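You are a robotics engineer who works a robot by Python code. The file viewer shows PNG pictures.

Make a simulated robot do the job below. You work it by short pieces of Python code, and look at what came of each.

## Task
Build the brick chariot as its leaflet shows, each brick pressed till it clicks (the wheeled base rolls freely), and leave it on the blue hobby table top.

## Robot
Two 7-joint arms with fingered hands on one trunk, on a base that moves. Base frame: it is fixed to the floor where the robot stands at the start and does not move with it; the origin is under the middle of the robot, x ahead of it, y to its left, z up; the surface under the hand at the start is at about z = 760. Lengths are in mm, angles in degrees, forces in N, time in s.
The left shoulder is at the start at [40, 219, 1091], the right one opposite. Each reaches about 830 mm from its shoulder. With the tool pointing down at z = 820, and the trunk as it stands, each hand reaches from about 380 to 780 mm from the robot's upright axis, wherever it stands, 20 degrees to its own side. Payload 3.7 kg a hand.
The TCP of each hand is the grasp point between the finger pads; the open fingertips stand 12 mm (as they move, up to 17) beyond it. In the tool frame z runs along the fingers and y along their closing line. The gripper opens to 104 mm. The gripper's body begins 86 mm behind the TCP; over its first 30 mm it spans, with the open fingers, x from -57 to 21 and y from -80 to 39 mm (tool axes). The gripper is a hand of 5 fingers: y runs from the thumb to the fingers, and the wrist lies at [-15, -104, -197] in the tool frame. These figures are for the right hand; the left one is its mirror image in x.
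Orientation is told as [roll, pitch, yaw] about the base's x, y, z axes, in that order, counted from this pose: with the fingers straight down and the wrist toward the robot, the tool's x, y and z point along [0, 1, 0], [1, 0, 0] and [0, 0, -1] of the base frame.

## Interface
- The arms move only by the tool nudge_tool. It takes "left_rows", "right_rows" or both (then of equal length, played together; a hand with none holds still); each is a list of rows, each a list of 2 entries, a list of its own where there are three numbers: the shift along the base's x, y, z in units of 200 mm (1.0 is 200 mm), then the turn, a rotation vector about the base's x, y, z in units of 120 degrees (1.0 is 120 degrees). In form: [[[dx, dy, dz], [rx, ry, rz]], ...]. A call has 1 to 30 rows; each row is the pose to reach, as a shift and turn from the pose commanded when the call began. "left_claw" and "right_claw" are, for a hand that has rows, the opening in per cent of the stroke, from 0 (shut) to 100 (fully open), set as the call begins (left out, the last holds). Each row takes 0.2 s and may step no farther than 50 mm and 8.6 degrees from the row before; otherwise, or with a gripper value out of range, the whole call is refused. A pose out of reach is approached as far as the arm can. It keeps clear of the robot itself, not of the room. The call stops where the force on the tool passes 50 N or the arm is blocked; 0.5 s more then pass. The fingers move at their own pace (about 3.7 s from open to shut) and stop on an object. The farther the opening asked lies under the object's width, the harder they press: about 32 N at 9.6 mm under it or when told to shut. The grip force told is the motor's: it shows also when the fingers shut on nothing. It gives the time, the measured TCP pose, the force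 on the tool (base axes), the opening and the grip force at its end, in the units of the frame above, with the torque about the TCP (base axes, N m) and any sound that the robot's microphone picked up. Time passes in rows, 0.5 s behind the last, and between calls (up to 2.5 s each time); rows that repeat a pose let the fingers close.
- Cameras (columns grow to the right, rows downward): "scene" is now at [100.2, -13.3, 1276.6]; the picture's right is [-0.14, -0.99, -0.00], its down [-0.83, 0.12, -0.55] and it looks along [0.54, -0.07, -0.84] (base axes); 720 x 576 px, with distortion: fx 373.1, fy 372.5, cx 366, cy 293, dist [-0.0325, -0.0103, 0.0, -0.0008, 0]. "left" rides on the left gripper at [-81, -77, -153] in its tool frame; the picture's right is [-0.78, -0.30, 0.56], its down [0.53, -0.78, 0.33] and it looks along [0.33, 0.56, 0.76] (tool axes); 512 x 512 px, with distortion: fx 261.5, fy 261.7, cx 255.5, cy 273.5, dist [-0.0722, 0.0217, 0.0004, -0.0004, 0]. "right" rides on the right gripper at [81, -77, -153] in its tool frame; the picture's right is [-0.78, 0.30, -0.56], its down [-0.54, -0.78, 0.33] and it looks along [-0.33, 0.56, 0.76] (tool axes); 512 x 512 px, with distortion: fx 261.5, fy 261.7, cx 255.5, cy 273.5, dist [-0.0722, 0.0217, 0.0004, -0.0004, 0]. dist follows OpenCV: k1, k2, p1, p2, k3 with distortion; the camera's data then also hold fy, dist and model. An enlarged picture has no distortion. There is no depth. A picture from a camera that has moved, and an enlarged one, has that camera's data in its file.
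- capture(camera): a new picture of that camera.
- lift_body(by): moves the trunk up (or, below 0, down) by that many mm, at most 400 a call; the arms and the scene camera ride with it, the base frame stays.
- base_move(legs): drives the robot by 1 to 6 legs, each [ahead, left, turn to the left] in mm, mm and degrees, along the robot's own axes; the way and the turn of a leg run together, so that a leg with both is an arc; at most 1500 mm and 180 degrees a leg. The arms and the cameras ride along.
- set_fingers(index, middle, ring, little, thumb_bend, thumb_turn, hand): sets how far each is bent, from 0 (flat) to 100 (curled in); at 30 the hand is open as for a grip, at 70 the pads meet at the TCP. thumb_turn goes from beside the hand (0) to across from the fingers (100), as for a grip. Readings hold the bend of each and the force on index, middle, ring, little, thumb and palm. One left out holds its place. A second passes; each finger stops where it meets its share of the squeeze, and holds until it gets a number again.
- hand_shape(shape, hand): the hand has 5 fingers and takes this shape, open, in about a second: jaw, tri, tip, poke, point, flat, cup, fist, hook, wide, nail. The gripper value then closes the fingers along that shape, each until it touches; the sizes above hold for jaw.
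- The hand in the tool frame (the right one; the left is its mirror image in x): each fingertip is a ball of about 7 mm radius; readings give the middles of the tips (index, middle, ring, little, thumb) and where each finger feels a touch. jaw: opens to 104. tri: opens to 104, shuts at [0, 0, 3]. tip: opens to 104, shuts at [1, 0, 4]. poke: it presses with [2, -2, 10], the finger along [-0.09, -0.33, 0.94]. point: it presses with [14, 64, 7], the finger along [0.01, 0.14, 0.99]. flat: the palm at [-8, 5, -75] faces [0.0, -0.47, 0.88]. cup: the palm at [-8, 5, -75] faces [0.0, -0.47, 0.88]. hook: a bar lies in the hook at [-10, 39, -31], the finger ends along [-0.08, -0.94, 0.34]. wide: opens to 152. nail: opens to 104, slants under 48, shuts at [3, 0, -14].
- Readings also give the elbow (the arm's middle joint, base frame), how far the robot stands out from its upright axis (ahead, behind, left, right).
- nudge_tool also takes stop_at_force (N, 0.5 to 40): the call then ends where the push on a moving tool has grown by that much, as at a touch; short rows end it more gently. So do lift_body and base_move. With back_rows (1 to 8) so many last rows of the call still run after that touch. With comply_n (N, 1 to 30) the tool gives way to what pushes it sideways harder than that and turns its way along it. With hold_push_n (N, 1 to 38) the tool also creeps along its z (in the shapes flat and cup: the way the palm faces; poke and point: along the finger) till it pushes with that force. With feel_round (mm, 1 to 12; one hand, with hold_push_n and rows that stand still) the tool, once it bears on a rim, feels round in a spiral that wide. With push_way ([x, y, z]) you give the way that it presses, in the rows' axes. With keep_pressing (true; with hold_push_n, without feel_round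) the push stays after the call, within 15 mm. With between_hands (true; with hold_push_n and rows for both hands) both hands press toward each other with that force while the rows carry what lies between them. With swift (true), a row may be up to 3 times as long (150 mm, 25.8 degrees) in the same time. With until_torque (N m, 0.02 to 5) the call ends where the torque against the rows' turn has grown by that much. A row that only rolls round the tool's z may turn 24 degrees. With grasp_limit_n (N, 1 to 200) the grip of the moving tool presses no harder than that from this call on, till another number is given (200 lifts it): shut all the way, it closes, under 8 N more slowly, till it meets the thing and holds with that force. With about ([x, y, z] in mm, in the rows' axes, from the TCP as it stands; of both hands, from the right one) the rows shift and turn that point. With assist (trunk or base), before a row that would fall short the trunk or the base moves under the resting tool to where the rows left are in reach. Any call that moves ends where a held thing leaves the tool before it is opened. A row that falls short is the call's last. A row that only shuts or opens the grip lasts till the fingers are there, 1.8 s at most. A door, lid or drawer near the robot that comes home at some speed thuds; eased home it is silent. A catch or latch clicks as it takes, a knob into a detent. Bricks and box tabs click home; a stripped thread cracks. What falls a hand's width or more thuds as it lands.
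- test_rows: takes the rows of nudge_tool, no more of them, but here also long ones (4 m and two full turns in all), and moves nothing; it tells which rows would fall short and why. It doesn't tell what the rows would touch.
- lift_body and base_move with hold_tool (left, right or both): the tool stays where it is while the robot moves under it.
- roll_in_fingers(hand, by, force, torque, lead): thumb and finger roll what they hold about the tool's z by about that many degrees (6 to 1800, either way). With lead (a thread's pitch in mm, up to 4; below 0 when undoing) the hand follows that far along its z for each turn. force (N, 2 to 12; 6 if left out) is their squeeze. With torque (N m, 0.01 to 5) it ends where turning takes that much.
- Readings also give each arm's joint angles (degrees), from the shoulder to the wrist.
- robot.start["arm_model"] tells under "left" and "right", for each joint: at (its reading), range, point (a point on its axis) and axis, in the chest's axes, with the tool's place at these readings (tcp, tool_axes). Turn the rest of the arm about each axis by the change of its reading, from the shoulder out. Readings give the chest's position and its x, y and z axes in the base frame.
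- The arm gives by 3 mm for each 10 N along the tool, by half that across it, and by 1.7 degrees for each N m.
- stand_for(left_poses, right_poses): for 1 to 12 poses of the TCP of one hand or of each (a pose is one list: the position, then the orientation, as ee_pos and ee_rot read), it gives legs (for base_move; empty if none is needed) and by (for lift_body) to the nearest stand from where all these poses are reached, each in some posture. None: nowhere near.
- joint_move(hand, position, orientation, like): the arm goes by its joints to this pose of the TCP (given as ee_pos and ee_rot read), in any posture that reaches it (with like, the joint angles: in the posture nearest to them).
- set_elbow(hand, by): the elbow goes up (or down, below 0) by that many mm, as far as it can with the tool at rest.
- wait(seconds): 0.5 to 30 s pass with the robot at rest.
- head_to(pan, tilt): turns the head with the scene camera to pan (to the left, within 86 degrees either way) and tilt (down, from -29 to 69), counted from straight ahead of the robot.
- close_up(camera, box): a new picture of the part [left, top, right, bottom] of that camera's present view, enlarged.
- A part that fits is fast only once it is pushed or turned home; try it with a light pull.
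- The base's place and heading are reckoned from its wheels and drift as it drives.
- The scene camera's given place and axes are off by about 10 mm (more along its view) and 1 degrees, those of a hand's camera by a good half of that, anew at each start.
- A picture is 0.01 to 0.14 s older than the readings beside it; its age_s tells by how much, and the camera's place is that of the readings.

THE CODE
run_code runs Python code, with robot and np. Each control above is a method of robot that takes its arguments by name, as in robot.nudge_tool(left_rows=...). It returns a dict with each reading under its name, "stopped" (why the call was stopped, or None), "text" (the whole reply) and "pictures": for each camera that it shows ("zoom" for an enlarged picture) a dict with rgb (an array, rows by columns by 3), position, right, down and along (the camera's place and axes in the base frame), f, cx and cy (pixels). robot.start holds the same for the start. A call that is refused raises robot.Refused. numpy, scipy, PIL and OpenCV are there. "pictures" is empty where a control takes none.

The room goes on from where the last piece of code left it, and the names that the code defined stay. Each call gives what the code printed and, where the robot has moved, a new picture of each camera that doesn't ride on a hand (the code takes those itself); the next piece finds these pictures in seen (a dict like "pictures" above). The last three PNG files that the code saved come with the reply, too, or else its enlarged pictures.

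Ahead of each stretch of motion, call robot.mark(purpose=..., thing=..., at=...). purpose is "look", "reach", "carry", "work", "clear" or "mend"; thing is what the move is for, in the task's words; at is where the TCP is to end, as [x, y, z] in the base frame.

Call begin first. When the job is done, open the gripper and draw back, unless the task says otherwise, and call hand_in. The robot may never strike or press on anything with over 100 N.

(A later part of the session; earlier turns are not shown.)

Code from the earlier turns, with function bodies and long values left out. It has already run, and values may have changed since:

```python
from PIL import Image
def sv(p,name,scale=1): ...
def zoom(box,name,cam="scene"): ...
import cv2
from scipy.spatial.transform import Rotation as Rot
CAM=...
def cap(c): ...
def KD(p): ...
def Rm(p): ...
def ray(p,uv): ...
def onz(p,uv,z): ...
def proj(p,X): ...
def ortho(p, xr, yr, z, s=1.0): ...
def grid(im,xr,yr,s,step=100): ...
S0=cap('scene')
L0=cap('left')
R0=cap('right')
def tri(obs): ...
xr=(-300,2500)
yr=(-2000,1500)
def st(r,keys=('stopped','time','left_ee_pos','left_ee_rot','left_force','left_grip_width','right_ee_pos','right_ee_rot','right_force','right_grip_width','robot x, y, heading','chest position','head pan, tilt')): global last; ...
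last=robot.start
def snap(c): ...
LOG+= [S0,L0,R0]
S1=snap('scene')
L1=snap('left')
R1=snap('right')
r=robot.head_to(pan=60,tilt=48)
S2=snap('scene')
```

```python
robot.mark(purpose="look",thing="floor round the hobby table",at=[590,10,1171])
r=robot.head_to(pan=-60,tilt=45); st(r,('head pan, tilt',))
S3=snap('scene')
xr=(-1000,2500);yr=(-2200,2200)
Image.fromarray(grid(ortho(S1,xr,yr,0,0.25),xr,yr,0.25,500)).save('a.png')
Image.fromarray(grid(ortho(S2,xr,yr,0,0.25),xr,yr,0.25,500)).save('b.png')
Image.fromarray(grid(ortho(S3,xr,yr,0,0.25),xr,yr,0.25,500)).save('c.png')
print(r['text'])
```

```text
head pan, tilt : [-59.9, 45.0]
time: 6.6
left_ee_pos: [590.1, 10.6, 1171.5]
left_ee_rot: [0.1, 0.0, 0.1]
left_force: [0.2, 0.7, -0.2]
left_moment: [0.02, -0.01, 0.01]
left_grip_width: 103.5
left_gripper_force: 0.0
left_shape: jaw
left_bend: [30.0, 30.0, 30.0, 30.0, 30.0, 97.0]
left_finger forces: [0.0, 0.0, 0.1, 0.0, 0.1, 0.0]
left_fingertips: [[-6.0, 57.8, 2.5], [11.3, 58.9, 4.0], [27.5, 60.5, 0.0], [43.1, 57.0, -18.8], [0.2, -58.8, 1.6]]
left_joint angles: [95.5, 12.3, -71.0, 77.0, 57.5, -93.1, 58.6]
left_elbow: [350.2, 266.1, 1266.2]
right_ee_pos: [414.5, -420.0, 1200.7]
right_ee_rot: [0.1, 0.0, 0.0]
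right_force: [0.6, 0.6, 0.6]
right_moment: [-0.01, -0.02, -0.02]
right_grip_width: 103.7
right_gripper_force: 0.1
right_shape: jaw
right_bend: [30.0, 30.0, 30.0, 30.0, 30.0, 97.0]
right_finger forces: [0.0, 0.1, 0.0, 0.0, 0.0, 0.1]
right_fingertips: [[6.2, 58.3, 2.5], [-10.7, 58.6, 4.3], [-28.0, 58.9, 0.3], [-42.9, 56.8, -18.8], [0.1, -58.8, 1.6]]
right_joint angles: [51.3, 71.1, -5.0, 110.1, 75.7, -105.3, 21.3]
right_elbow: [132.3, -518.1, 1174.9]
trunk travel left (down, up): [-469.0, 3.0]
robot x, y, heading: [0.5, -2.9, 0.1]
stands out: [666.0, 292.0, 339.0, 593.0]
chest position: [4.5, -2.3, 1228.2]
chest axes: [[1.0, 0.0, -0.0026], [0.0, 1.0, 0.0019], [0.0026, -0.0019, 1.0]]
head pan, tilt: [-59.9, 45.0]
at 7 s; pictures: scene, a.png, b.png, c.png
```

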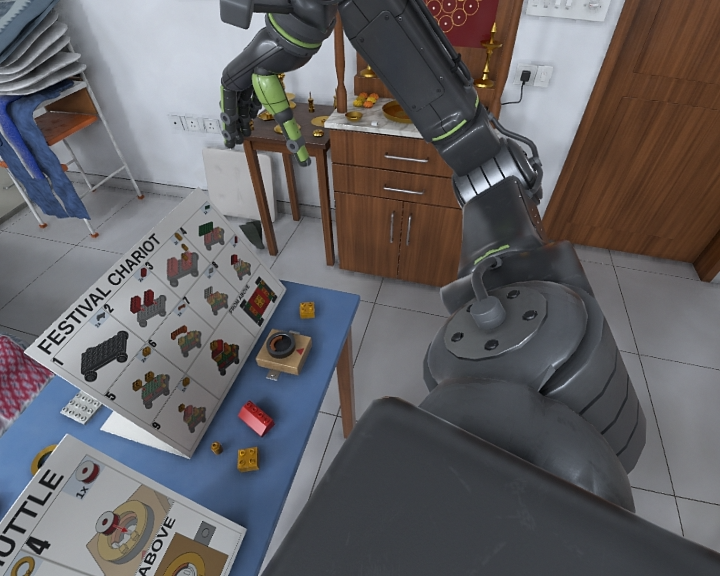

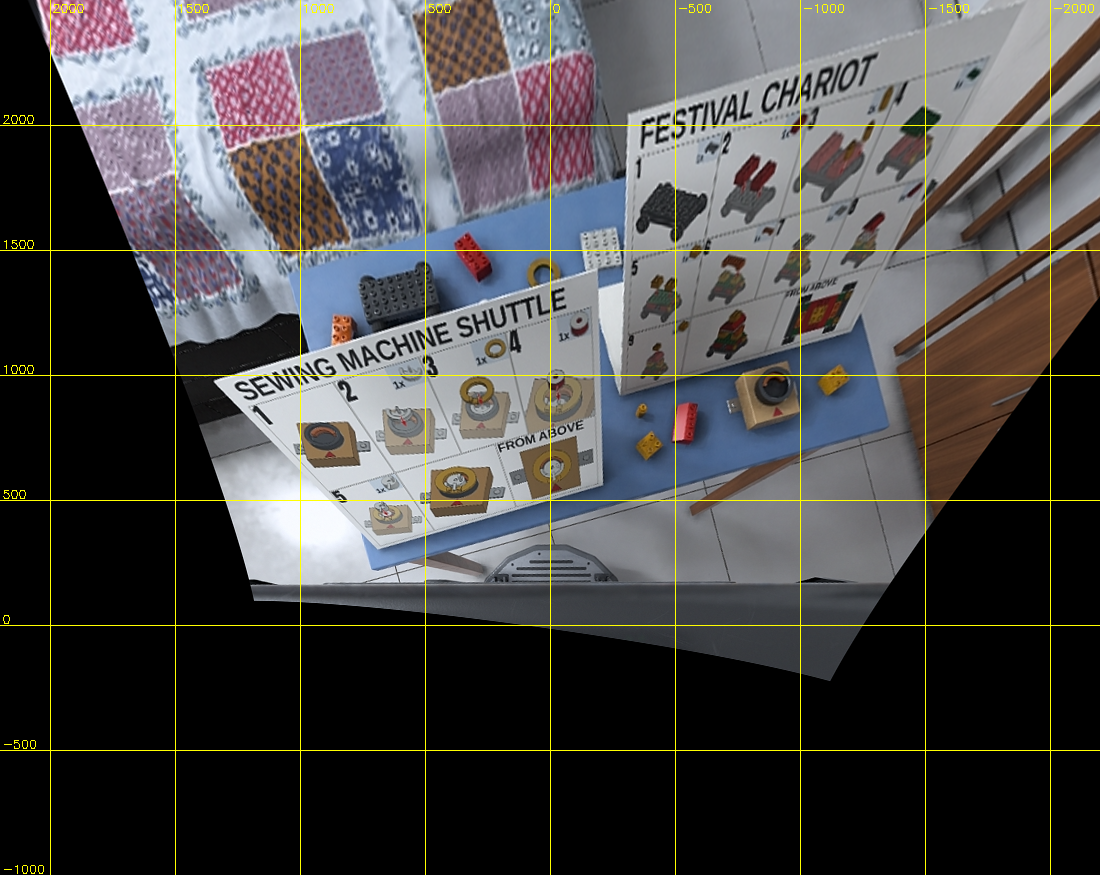

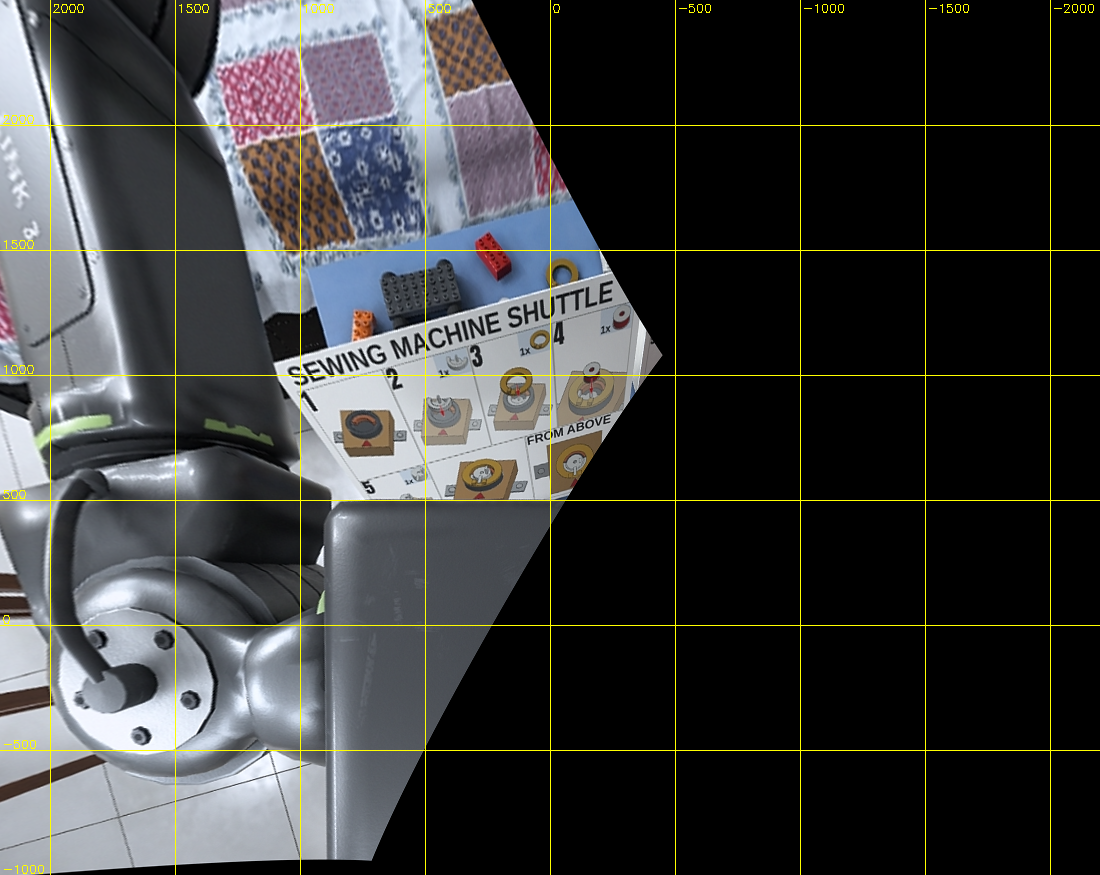

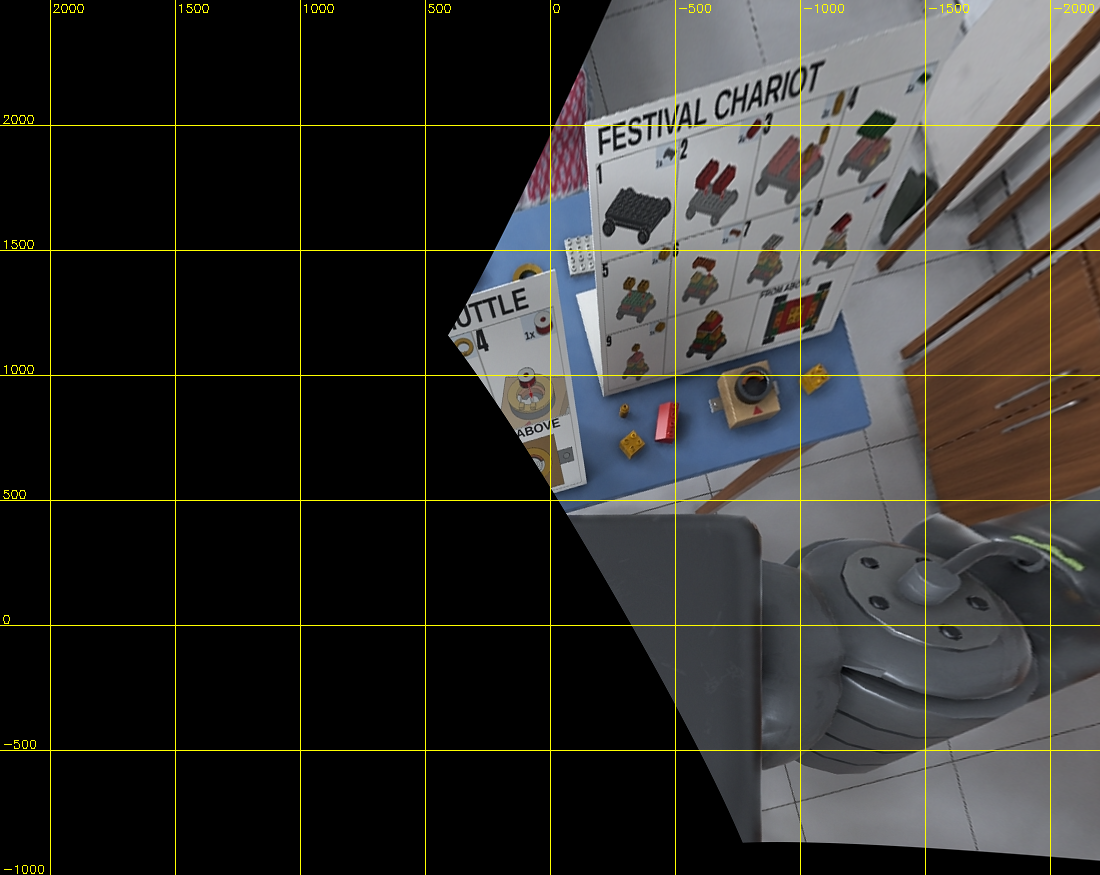

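```python
import time, os
print(os.cpu_count())
def zsnap(c,box):
    rr=robot.close_up(camera=c,box=[float(b) for b in box]); p=rr['pictures']['zoom']; p['cam']=c; p['box']=box
    p['rd']={k:v for k,v in last.items() if k not in('pictures','arm_model','text')}
    return p
t=time.time()
z1=zsnap('left',[380,100,512,330]); print(time.time()-t,z1['rgb'].shape,z1['f'])
z2=zsnap('left',[215,315,385,485]); print(time.time()-t,z2['rgb'].shape,z2['f'])
z3=zsnap('right',[0,270,85,355]); print(time.time()-t,z3['rgb'].shape,z3['f'])
sv(z1,'a.png',1.5);sv(z2,'b.png',1.5);sv(z3,'c.png',1.5)
print({k:v for k,v in z3.items() if k not in('rgb','rd')})
print({k:v for k,v in R1.items() if k not in('rgb','rd')})
```

```text
2
1.057969331741333 (512, 512, 3) 547.5
1.7375760078430176 (512, 512, 3) 740.5
2.3384530544281006 (512, 512, 3) 1414.6
{'position': array([ 337.8, -339.5, 1354. ]), 'right': array([ 0.2984, -0.7773,  0.5538]), 'down': array([-0.7778, -0.5344, -0.3309]), 'along': array([ 0.5532, -0.332 , -0.764 ]), 'f': 1414.6, 'cx': 1459.9, 'cy': 33.9, 'age_s': 0.092, 'cam': 'right', 'box': [0, 270, 85, 355]}
{'position': array([ 338.3, -339.1, 1352.9]), 'right': array([ 0.2984, -0.7772,  0.5539]), 'down': array([-0.7774, -0.5346, -0.3313]), 'along': array([ 0.5537, -0.3318, -0.7637]), 'f': 261.5, 'cx': 255.5, 'cy': 273.5, 'fy': 261.7, 'dist': array([-0.0722,  0.0217,  0.0004, -0.0004,  0.    ]), 'model': 'radial', 'age_s': 0.075, 'cam': 'right'}
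at 7 s; pictures: a.png, b.png, c.png
```

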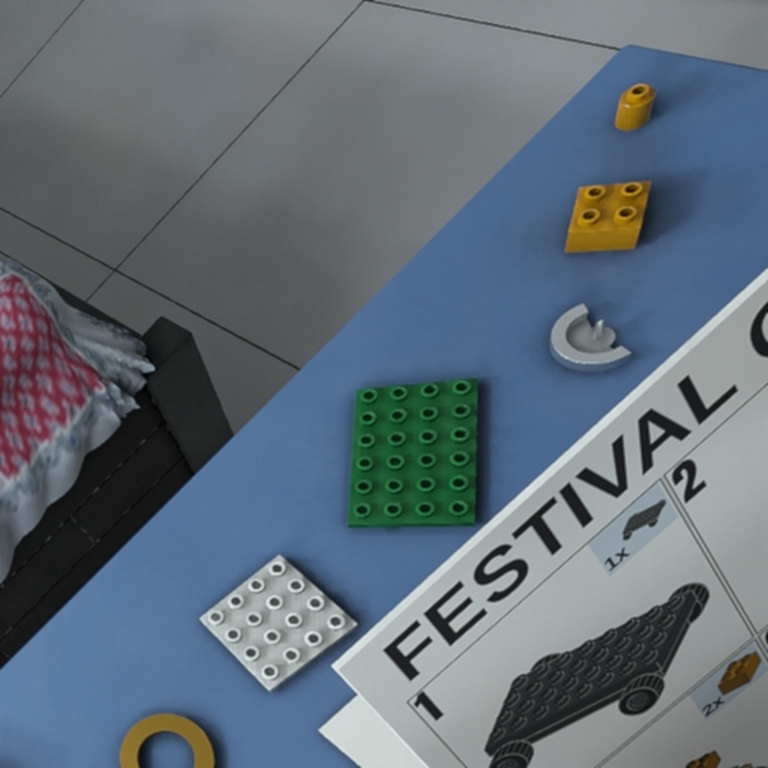

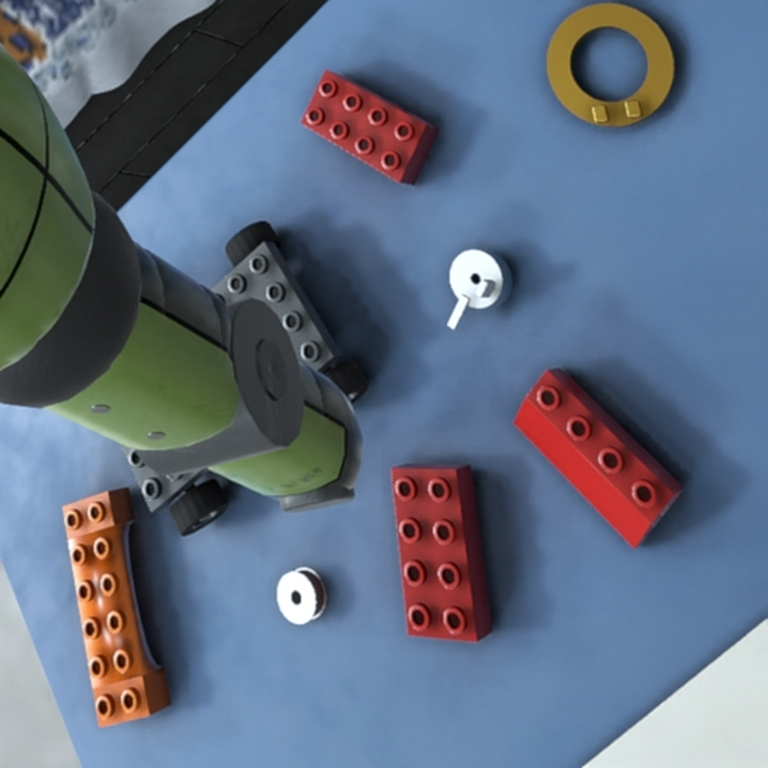

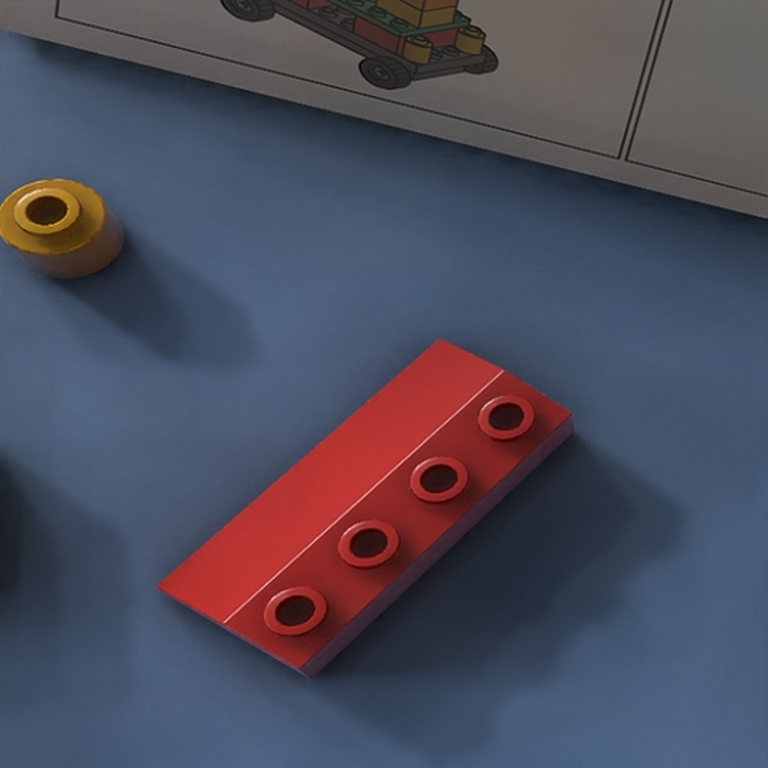

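```python
from scipy.optimize import least_squares
import pickle
def tiles(c,n):
    W,H=(720,576) if c=='scene' else (512,512)
    out=[]
    for i in range(n):
        for j in range(n):
            out.append(zsnap(c,[W*i/n,H*j/n,W*(i+1)/n,H*(j+1)/n]))
    return out
def mosaic(c,n=3,mag=2.5):
    T=tiles(c,n); C=CAM[c]; W,H=(720,576) if c=='scene' else (512,512)
    f=C['fx']*mag; w=int(W*mag*1.08);h=int(H*mag*1.08);cx=C['cx']*mag*1.08;cy=C['cy']*mag*1.08
    im=np.zeros((h,w,3),np.uint8)
    for t in T:
        s=f/t['f']; M=np.array([[s,0,cx-s*t['cx']],[0,s,cy-s*t['cy']]])
        a=cv2.warpAffine(t['rgb'],M,(w,h),flags=cv2.INTER_CUBIC); m=cv2.warpAffine(np.full(t['rgb'].shape[:2],255,np.uint8),M,(w,h))
        m=cv2.erode(m,np.ones((5,5),np.uint8))==255
        im[m]=a[m]
    p=dict(T[0]); p.update(rgb=im,f=f,cx=cx,cy=cy); return p
MS=mosaic('scene');ML=mosaic('left');MR=mosaic('right')
sv(ML,'a.png',0.7);sv(MS,'b.png',0.6)
sift=cv2.SIFT_create(nfeatures=6000,contrastThreshold=0.02)
def plane_img(p,O,U,V,w,h,s):
    a,b=np.meshgrid(np.arange(int(w*s))/s,np.arange(int(h*s))/s)
    X=O+a.ravel()[:,None]*U+b.ravel()[:,None]*V
    uv=proj(p,X).reshape(a.shape+(2,)).astype(np.float32)
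    return cv2.remap(p['rgb'],uv[...,0],uv[...,1],cv2.INTER_CUBIC),uv
V=[S0,S1,S2,S3,L0,L1,R0,R1,MS,ML,MR]
for p in V: print(p['cam'],p['position'],p['along'])
```

```text
scene [ 100.2  -13.3 1276.6] [ 0.5423 -0.075  -0.8369]
scene [ 101.6  -13.7 1414.2] [ 0.5416 -0.0749 -0.8373]
scene [  68.1   74.4 1427.2] [ 0.3325  0.5812 -0.7428]
scene [  69.8  -82.3 1431.6] [ 0.3527 -0.6103 -0.7093]
left [ 513.9  -71.8 1184. ] [ 0.5543  0.3347 -0.7621]
left [ 513.7  -71.7 1321.8] [ 0.5549  0.3362 -0.761 ]
right [ 337.9 -339.4 1214. ] [ 0.5547 -0.334  -0.762 ]
right [ 338.3 -339.1 1352.9] [ 0.5537 -0.3318 -0.7637]
scene [  69.8  -82.3 1431.6] [ 0.3527 -0.6103 -0.7093]
left [ 514.5  -70.5 1323.1] [ 0.5552  0.3354 -0.7611]
right [ 337.8 -339.5 1354. ] [ 0.5532 -0.332  -0.764 ]
at 7 s; pictures: a.png, b.png
```

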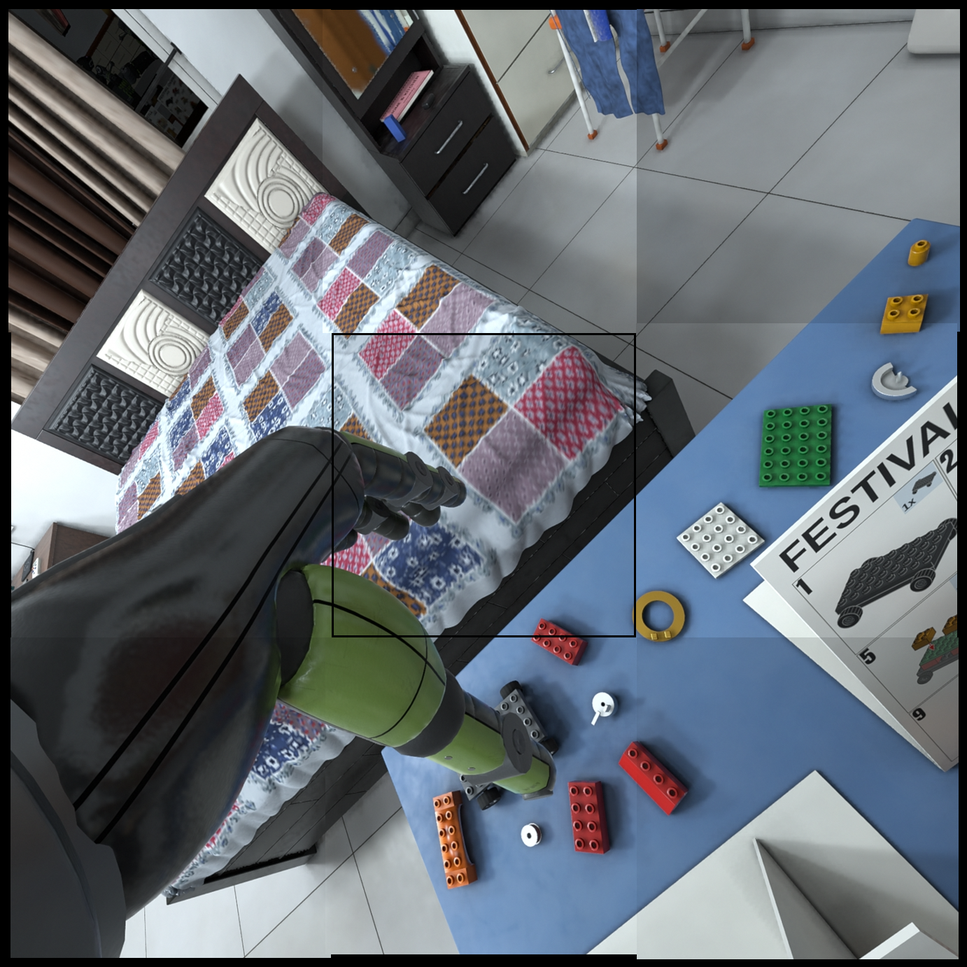

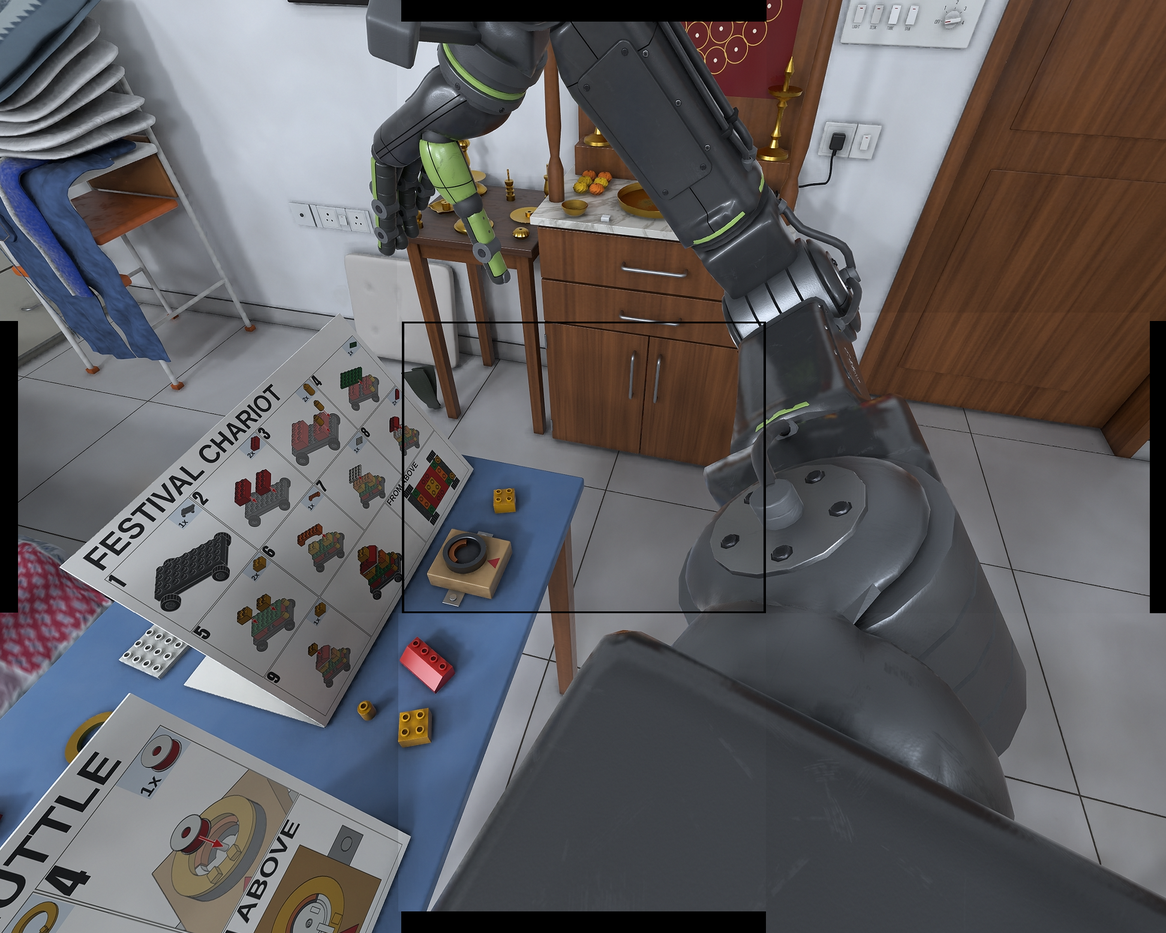

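```python
CAL={c:np.zeros(6) for c in ('scene','left','right')}   # rotvec (rad, cam axes), shift (mm, cam axes)
def cor(p,cal=None):
    e=(cal or CAL)[p['cam']]; R=Rm(p); q=dict(p)
    R2=R@Rot.from_rotvec(e[:3]).as_matrix()
    q['position']=np.array(p['position'])+R@e[3:]; q['right'],q['down'],q['along']=R2.T
    return q
th=np.radians(15.6); Ut=np.array([np.sin(th),-np.cos(th),0]); Vt=np.array([np.cos(th),np.sin(th),0]); Z=np.array([0,0,1.])
dn=-(Vt*np.sin(np.radians(22))+Z*np.cos(np.radians(22)))
planes=[(np.array([580,-80,1050.])-Ut*40-dn*40,Ut,dn,520,400,1.5),
        (np.array([290,340,1050.])-Ut*40-dn*40,Ut,dn,520,400,1.5),
        (np.array([700,500,775.]),Ut,-Vt,1050,580,1.2),
        (np.array([2600,1900,560.]),Ut,-Vt,1900,2000,0.4),
        (np.array([2600,600,0.]),Ut,-Vt,2200,2600,0.3),
        (np.array([2200,-1100,1300.]),-Vt,-Z,2500,1300,0.35),
        (np.array([2700,900,1300.]),Ut,-Z,2200,1300,0.3)]
V=[S0,S1,S2,L0,R0,MS,ML,MR]
bf=cv2.BFMatcher()
def match_views(V,planes):
    M=[]
    for pi,pl in enumerate(planes):
        F=[]
        for p in V:
            im,uv=plane_img(p,*pl); g=cv2.cvtColor(im,cv2.COLOR_RGB2GRAY)
            g=cv2.createCLAHE(2.0,(6,6)).apply(cv2.GaussianBlur(g,(0,0),0.8))
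            k,d=sift.detectAndCompute(g,None)
            if d is None or len(k)<3: F.append(None);continue
            pts=np.array([x.pt for x in k])-0.25; X=pl[0]+pts[:,:1]/pl[5]*pl[1]+pts[:,1:]/pl[5]*pl[2]
            F.append((pts,d,proj(p,X),np.array([x.angle for x in k]),np.array([x.size for x in k])))
        for i in range(len(V)):
            for j in range(i+1,len(V)):
                if F[i] is None or F[j] is None: continue
                for a,b in bf.knnMatch(F[i][1],F[j][1],2):
                    if a.distance<0.7*b.distance:
                        q,t=a.queryIdx,a.trainIdx
                        if np.linalg.norm(F[i][0][q]-F[j][0][t])<60 and abs((F[i][3][q]-F[j][3][t]+180)%360-180)<20 and F[i][4][q]<14:
                            M.append((i,j,F[i][2][q],F[j][2][t],pi))
    return M
M=match_views(V,planes)
from collections import Counter
print(len(M),Counter((m[0],m[1]) for m in M),Counter(m[4] for m in M))
def camray(p,uv):
    return ray(p,uv)@Rm(p)
I=np.array([m[0] for m in M]);J=np.array([m[1] for m in M]);PL=np.array([m[4] for m in M])
A=np.array([camray(V[m[0]],m[2])[0] for m in M]);B=np.array([camray(V[m[1]],m[3])[0] for m in M])
def geo(x):
    cal={'scene':x[:6],'left':x[6:12],'right':x[12:18]}
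    C=[cor(p,cal) for p in V]; Rs=np.array([Rm(c) for c in C]); Os=np.array([c['position'] for c in C])
    a=np.einsum('nij,nj->ni',Rs[I],A); b=np.einsum('nij,nj->ni',Rs[J],B)
    return a,b,Os[I],Os[J]
def res(x):
    a,b,oa,ob=geo(x); t=ob-oa
    n1=np.cross(t,a);n2=np.cross(t,b)
    e=(n1*b).sum(1)/np.sqrt((n1**2).sum(1)+(n2**2).sum(1))/0.001
    ex=[]
    for k in (0,1):
        s=PL==k; pl=planes[k]; n=np.cross(pl[1],pl[2]); q=x[18+3*k:21+3*k]; n=n+q[0]*pl[1]+q[1]*pl[2]; O=pl[0]+260*pl[1]+200*pl[2]+q[2]*n
        Xa=oa[s]+a[s]*(((O-oa[s])@n)/(a[s]@n))[:,None]; Xb=ob[s]+b[s]*(((O-ob[s])@n)/(b[s]@n))[:,None]
        ex.append(((Xa-Xb)/1.0).ravel())
    return np.r_[e,np.concatenate(ex)]
sig=np.r_[[.012]*3,[8,8,12],[.007]*3,[4,4,7],[.007]*3,[4,4,7],[1,1,100]*2]
x=np.zeros(24)
for fs in (10,3,1,1):
    for it in range(5):
        w=1/np.sqrt(1+(res(x)/fs)**2)**1.5
        s=least_squares(lambda x:np.r_[res(x)*w,x/sig],x,x_scale=sig); x=s.x
print(np.median(abs(res(x))))
cov=np.sqrt(np.diag(np.linalg.inv(s.jac.T@s.jac)))
for k in range(3): print(np.degrees(x[6*k:6*k+3]).round(2),x[6*k+3:6*k+6].round(1),'+-',np.degrees(cov[6*k:6*k+3]).round(2),cov[6*k+3:6*k+6].round(1))
print(x[18:])
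```

```text
18278 Counter({(0, 1): 3284, (1, 2): 2338, (0, 2): 1628, (6, 7): 1110, (5, 7): 1014, (1, 5): 984, (1, 6): 911, (4, 7): 809, (1, 7): 704, (3, 6): 695, (0, 7): 551, (0, 5): 507, (0, 4): 407, (1, 3): 392, (1, 4): 388, (0, 6): 331, (3, 7): 318, (4, 5): 314, (2, 6): 265, (2, 7): 244, (0, 3): 236, (5, 6): 191, (2, 5): 188, (4, 6): 182, (3, 4): 136, (2, 3): 75, (3, 5): 73, (2, 4): 3}) Counter({3: 8349, 0: 3881, 1: 1805, 4: 1581, 2: 1485, 6: 971, 5: 206})
0.23456449785890787
[-1.2   0.23  0.41] [-0.5 11.2 10. ] +- [0.01 0.01 0.01] [0.  0.1 0.1]
[0.29 0.89 0.16] [1.3 1.2 0.6] +- [0.01 0.01 0.01] [0.2 0.1 0.2]
[-0.09  0.12 -0.01] [-6.1  4.1  3.4] +- [0.01 0.01 0.01] [0.1 0.1 0.2]
[ 1.46957829e-02  1.40402997e-01 -7.91658362e+00  9.31583225e-03
  1.42776955e-01  1.80151436e+01]
at 7 s; pictures: none, as the robot has not moved
```

```python
CAL={'scene':x[:6].copy(),'left':x[6:12].copy(),'right':x[12:18].copy()}; XBA=x.copy()
a,b,oa,ob=geo(x)
def mid(a,b,oa,ob):
    w0=oa-ob; B_=(a*b).sum(1); d=(a*w0).sum(1); e=(b*w0).sum(1); den=1-B_**2+1e-12
    s=(B_*e-d)/den; t=(e-B_*d)/den
    return (oa+a*s[:,None]+ob+b*t[:,None])/2, np.degrees(np.arccos(B_))
X,ang=mid(a,b,oa,ob); e=abs(res(x)[:len(M)])
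s=(e<1)&(ang>8)
print('floor',np.percentile(X[s&(X[:,2]<80),2],[10,25,50,75]))
for k in (0,1):
    P=X[s&(PL==k)]; c=np.median(P,0); n=np.linalg.svd(P-c,full_matrices=False)[2][2]
    for it in range(3):
        P2=P[abs((P-c)@n)<4]; c=P2.mean(0); n=np.linalg.svd(P2-c,full_matrices=False)[2][2]
    print(k,c,n,np.degrees(np.arctan2(n[1],n[0])),np.degrees(np.arcsin(n[2])))
    def onpl(p,uv,c=c,n=n):
        d=ray(p,uv);o=np.array(p['position']);return o+d*(((c-o)@n)/(d@n))[:,None]
    if k==0: print(onpl(cor(S0),[(372,58),(616,14),(601,196),(409,266)]).round(0))
    else: print(onpl(cor(S1),np.array([(36,442),(474,296),(520,503),(199,642)])/1.3).round(0))
print('bed',np.percentile(X[s&(PL==3),2],[10,50,90]))
xr=(100,1000);yr=(-650,550)
for p,n in ((S1,'a'),(ML,'b'),(MR,'c')):
    Image.fromarray(grid(ortho(cor(p),xr,yr,760,0.9),xr,yr,0.9)).save(n+'.png')
```

```text
floor [-39.05623769 -39.05623769 -39.05623769 -39.05623769]
0 [ 587.34948876 -268.48421728  944.81985653] [-0.8385496  -0.21859392  0.49905037] -165.38924357041762 29.937192793887103
[[ 589.  -93. 1025.]
 [ 693. -495. 1024.]
 [ 551. -532.  768.]
 [ 445. -135.  765.]]
1 [343.84083397  94.48771336 944.78013353] [ 0.83565841  0.22377236 -0.50159841] 14.990939020188431 -30.10580621565055
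[[ 324.  344. 1024.]
 [ 432.  -60. 1023.]
 [ 289.  -99.  768.]
 [ 179.  306.  765.]]
bed [543.48470358 618.11923649 622.80487267]
at 7 s; pictures: a.png, b.png, c.png
```

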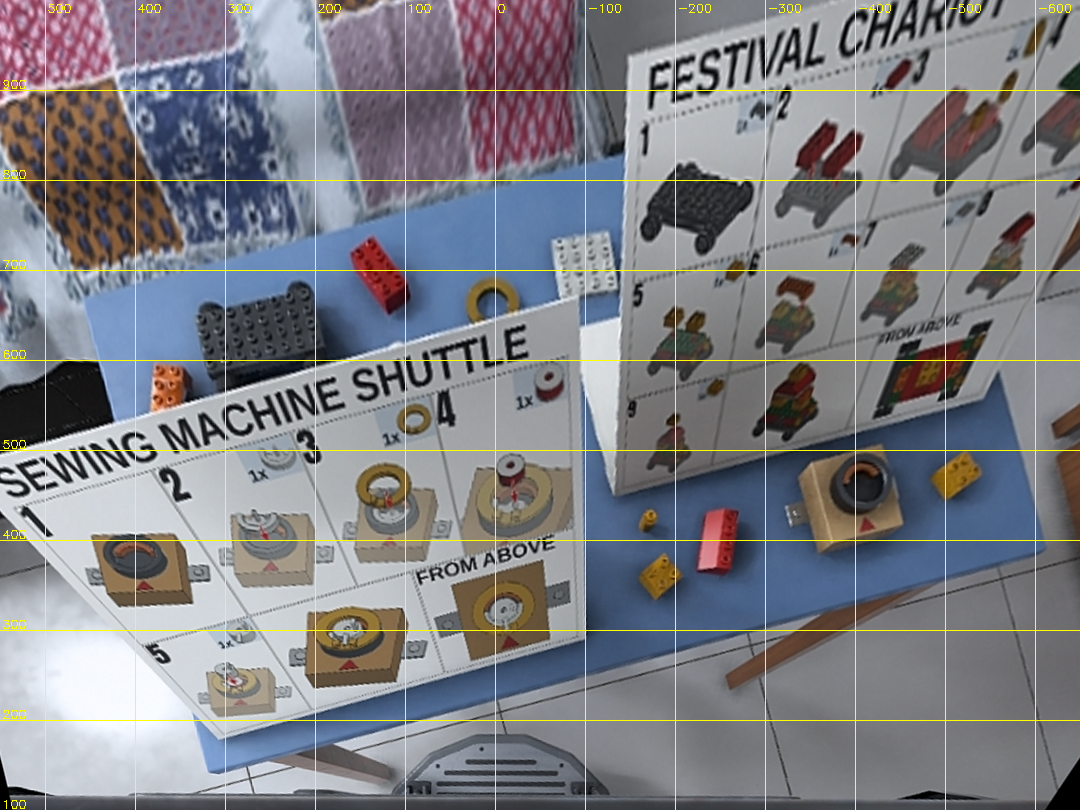

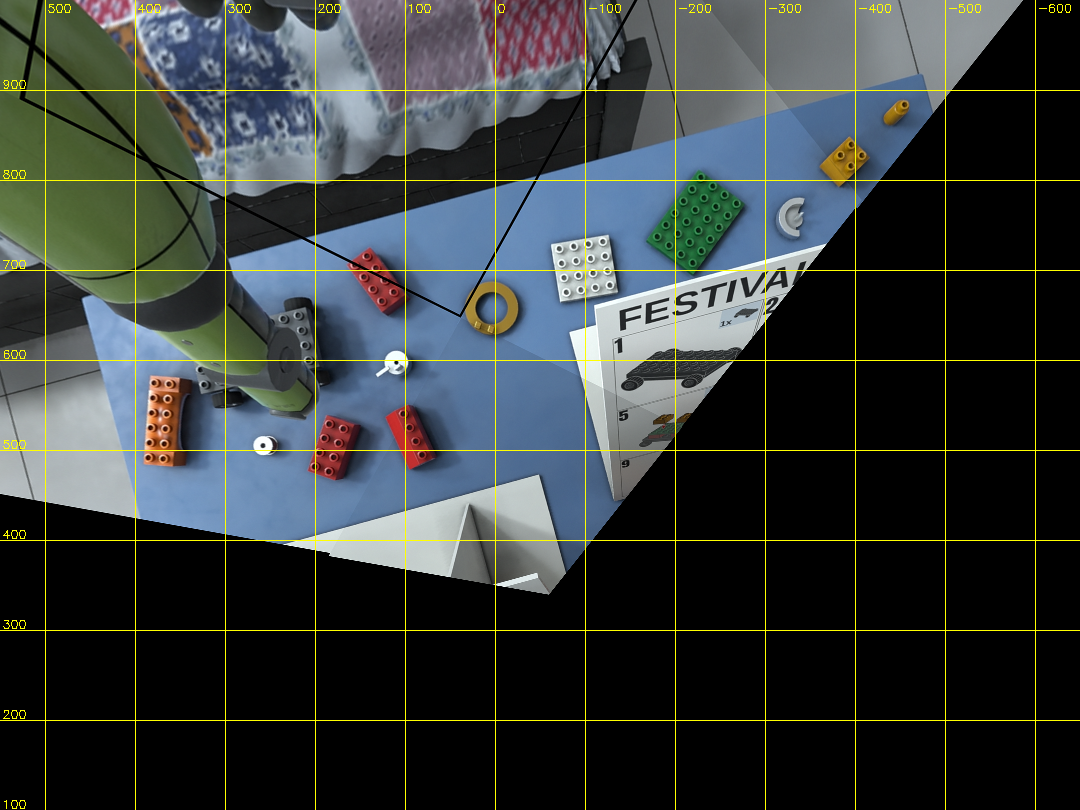

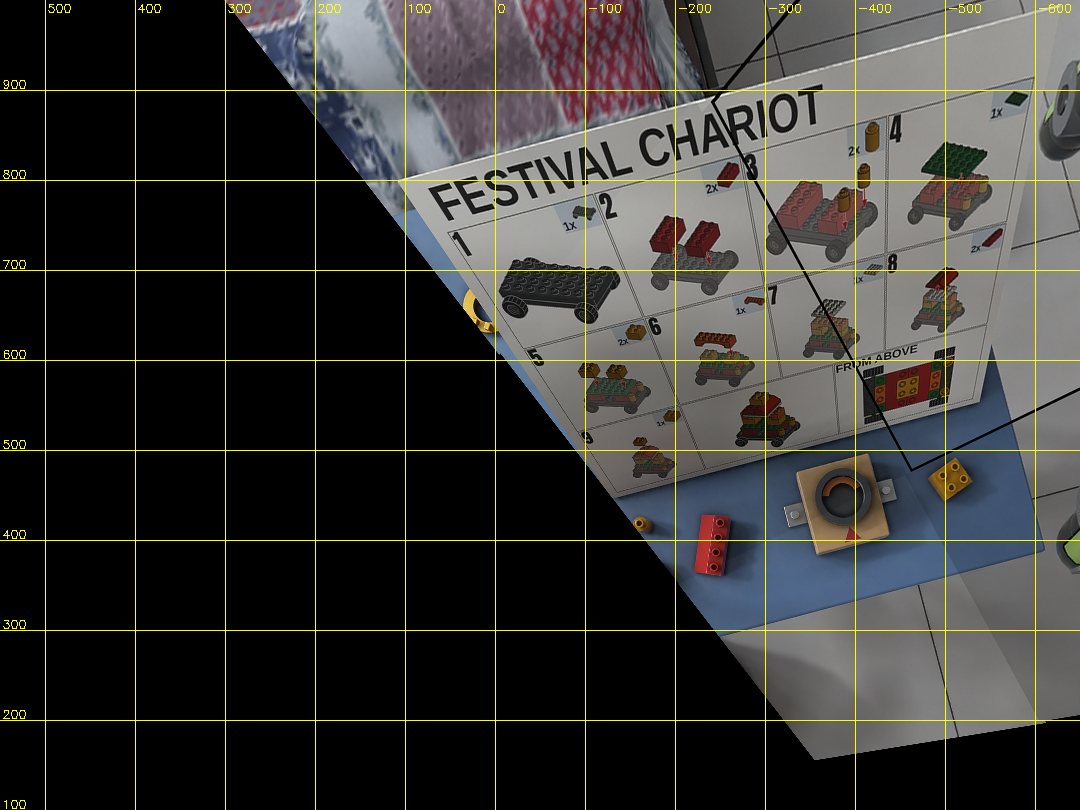

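```python
AM=robot.start['arm_model']
R0T=np.array([[0,1,0],[1,0,0],[0,0,-1.]]).T
def rpy2R(r): return Rot.from_euler('xyz',r,degrees=True).as_matrix()@R0T
def R2rpy(R): return Rot.from_matrix(R@R0T.T).as_euler('xyz',degrees=True)
def Rz(d): return Rot.from_euler('z',d,degrees=True).as_matrix()
def rod(a,t):
    K=np.array([[0,-a[2],a[1]],[a[2],0,-a[0]],[-a[1],a[0],0]]); return np.eye(3)+np.sin(t)*K+(1-np.cos(t))*K@K
def fk(h,q,jac=False):
    m=AM[h]; R=np.eye(3); t=np.zeros(3); pts=[];ax=[]
    for i in range(7):
        a=np.array(m['axis'][i]);a=a/np.linalg.norm(a); p=np.array(m['point'][i])
        pts.append(R@p+t); ax.append(R@a)
        Ri=rod(a,np.radians(q[i]-m['at'][i])); t=t+R@(p-Ri@p); R=R@Ri
    P=R@np.array(m['tcp'])+t; Rt=R@np.array(m['tool_axes']).T
    if jac:
        ax=np.array(ax);pts=np.array(pts); Jm=np.r_[np.cross(ax,P-pts).T,ax.T*200]
        return P,Rt,pts,Jm
    return P,Rt,np.array(pts)
def ik(h,P,R,q0,it=60,mid=0.02):
    q=np.array(q0,float); rg=np.array(AM[h]['range'])
    for k in range(it):
        p,r,pts,Jm=fk(h,q,True); e=np.r_[P-p,Rot.from_matrix(R@r.T).as_rotvec()*200]
        if np.linalg.norm(e)<0.3: break
        e=e*min(1,60/np.linalg.norm(e))
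        W=np.ones(7)
        for rep in range(2):
            Jw=Jm*W; dq=np.degrees(W*(Jw.T@np.linalg.solve(Jw@Jw.T+100*np.eye(6),e)))
            hit=((q+dq<rg[:,0]+2)|(q+dq>rg[:,1]-2))
            if not hit.any(): break
            W[hit]=0.02
        q=np.clip(q+dq,rg[:,0]+2,rg[:,1]-2)
    p,r,pts=fk(h,q); err=np.linalg.norm(np.r_[P-p,Rot.from_matrix(R@r.T).as_rotvec()*200])
    return q,err,pts
# yaw range of the left hand, fingers down, at several places (chest axes), for three trunk heights
for dz in (-180,-280,-400):
  for pos in ([350,0],[450,0],[550,0],[450,150],[550,150],[650,150],[450,-120]):
    s=''
    for yaw in range(-150,121,15):
        q,err,pts=ik('left',np.array(pos+[dz]),rpy2R([0,0,yaw]),[40,40,-20,90,70,-80,30-yaw*0.5])
        s+=('#' if err<2 else '.')+('|' if yaw in(-90,0) else '')
    print(dz,pos,s)
TO=np.array([140,315,0.]);TH=15.0
def T2B(p): return TO+Rz(TH)@np.array(p,float)
def B2T(p): return (np.array(p,float)-TO)@Rz(TH)
print('legs',B2T(onz(cor(S1),np.array([(645,525),(362,655)])/1.3,0)).round(0))
print('cabinet',B2T(onz(cor(MS),np.array([(555,438),(725,468),(540,434),(452,417),(440,408),(177,388),(250,330)])/0.6,0)).round(0))
print('left room',B2T(onz(cor(S2),[(97,312),(68,253),(150,213)],0)).round(0))
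print('bed',B2T(onz(cor(ML),np.array([(315,858),(168,903)])/0.7,0)).round(0),B2T(onz(cor(S1),np.array([(0,492),(50,477)])/1.3,0)).round(0))
for z in (0,150,250): print('own base',z,onz(cor(S1),np.array([(365,672),(410,620),(480,597),(540,615),(570,642)])/1.3,z).round(0).tolist())
print('corners',B2T(onz(cor(S1),np.array([(187,673),(828,393),(152,333)])/1.3,760)).round(0),B2T(onz(cor(ML),np.array([(912,219),(382,748)])/0.7,760)).round(0))
```

```text
-180 [350, 0] ..###|######|#######.
-180 [450, 0] ..###|######|########
-180 [550, 0] ..###|######|######..
-180 [450, 150] ..###|######|########
-180 [550, 150] ..###|######|#######.
-180 [650, 150] .....|######|#####...
-180 [450, -120] ..###|######|###.....
-280 [350, 0] ..###|######|####....
-280 [450, 0] ..###|######|#######.
-280 [550, 0] ..###|######|####.#..
-280 [450, 150] ..###|######|######..
-280 [550, 150] ..###|######|#####...
-280 [650, 150] .....|######|#####...
-280 [450, -120] ..###|######|###.....
-400 [350, 0] ..###|######|####....
-400 [450, 0] ..###|######|####..#.
-400 [550, 0] ...##|######|#####...
-400 [450, 150] ..###|######|######..
-400 [550, 150] ..###|######|########
-400 [650, 150] .....|.#####|####....
-400 [450, -120] ..###|######|###.....
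legs [[  31. -903.    0.]
 [  38.  -58.    0.]]
cabinet [[  357. -1817.     0.]
 [ -272. -1819.     0.]
 [  418. -1824.     0.]
 [  779. -1832.     0.]
 [  848. -1870.     0.]
 [ 1949. -1716.     0.]
 [ 1948. -2167.     0.]]
left room [[-278. 1504.    0.]
 [-241. 2076.    0.]
 [ 258. 2082.    0.]]
bed [[ 827. 1071.    0.]
 [1144. 1963.    0.]] [[893. 868.   0.]
 [883. 711.   0.]]
own base 0 [[152.0, 262.0, 0.0], [256.0, 141.0, 0.0], [285.0, -49.0, 0.0], [217.0, -198.0, 0.0], [143.0, -261.0, 0.0]]
own base 150 [[146.0, 233.0, 150.0], [239.0, 124.0, 150.0], [265.0, -45.0, 150.0], [204.0, -179.0, 150.0], [138.0, -235.0, 150.0]]
own base 250 [[142.0, 213.0, 250.0], [228.0, 113.0, 250.0], [251.0, -43.0, 250.0], [196.0, -165.0, 250.0], [135.0, -217.0, 250.0]]
corners [[   9.    1.  760.]
 [   0. -959.  760.]
 [ 547.   -0.  760.]] [[ 549. -962.  760.]
 [ 551.   -2.  760.]]
at 7 s; pictures: none, as the robot has not moved
```

```python
XT=B2T(X[s_:=((e<0.7)&(ang>8))]); b_=XT[(XT[:,2]>250)&(XT[:,2]<660)&(XT[:,0]>600)]
print(np.percentile(b_[:,0],[0.5,2,5]),np.percentile(b_[:,1],[0.5,2,5]))
print(B2T(tri([(cor(L0),(548/1.6,270/1.6)),(cor(ML),(658/.7,370/.7))])[0]))
zg=zsnap('left',[388,192,473,277]);zw=zsnap('left',[345,245,430,330]);zr=zsnap('left',[290,385,375,470]);zy=zsnap('left',[427,105,512,190]);za=zsnap('left',[205,400,290,485])
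zs=zsnap('scene',[185,385,305,481])
sv(zr,'a.png',2);sv(zg,'b.png',2);sv(zs,'c.png',1.5)
```

```text
[853.77806068 862.37356458 872.44017254] [-680.70345689 -658.24760661 -640.31999254]
[ 898.77020537 -798.83861195  430.4       ]
at 7 s; pictures: a.png, b.png, c.png
```

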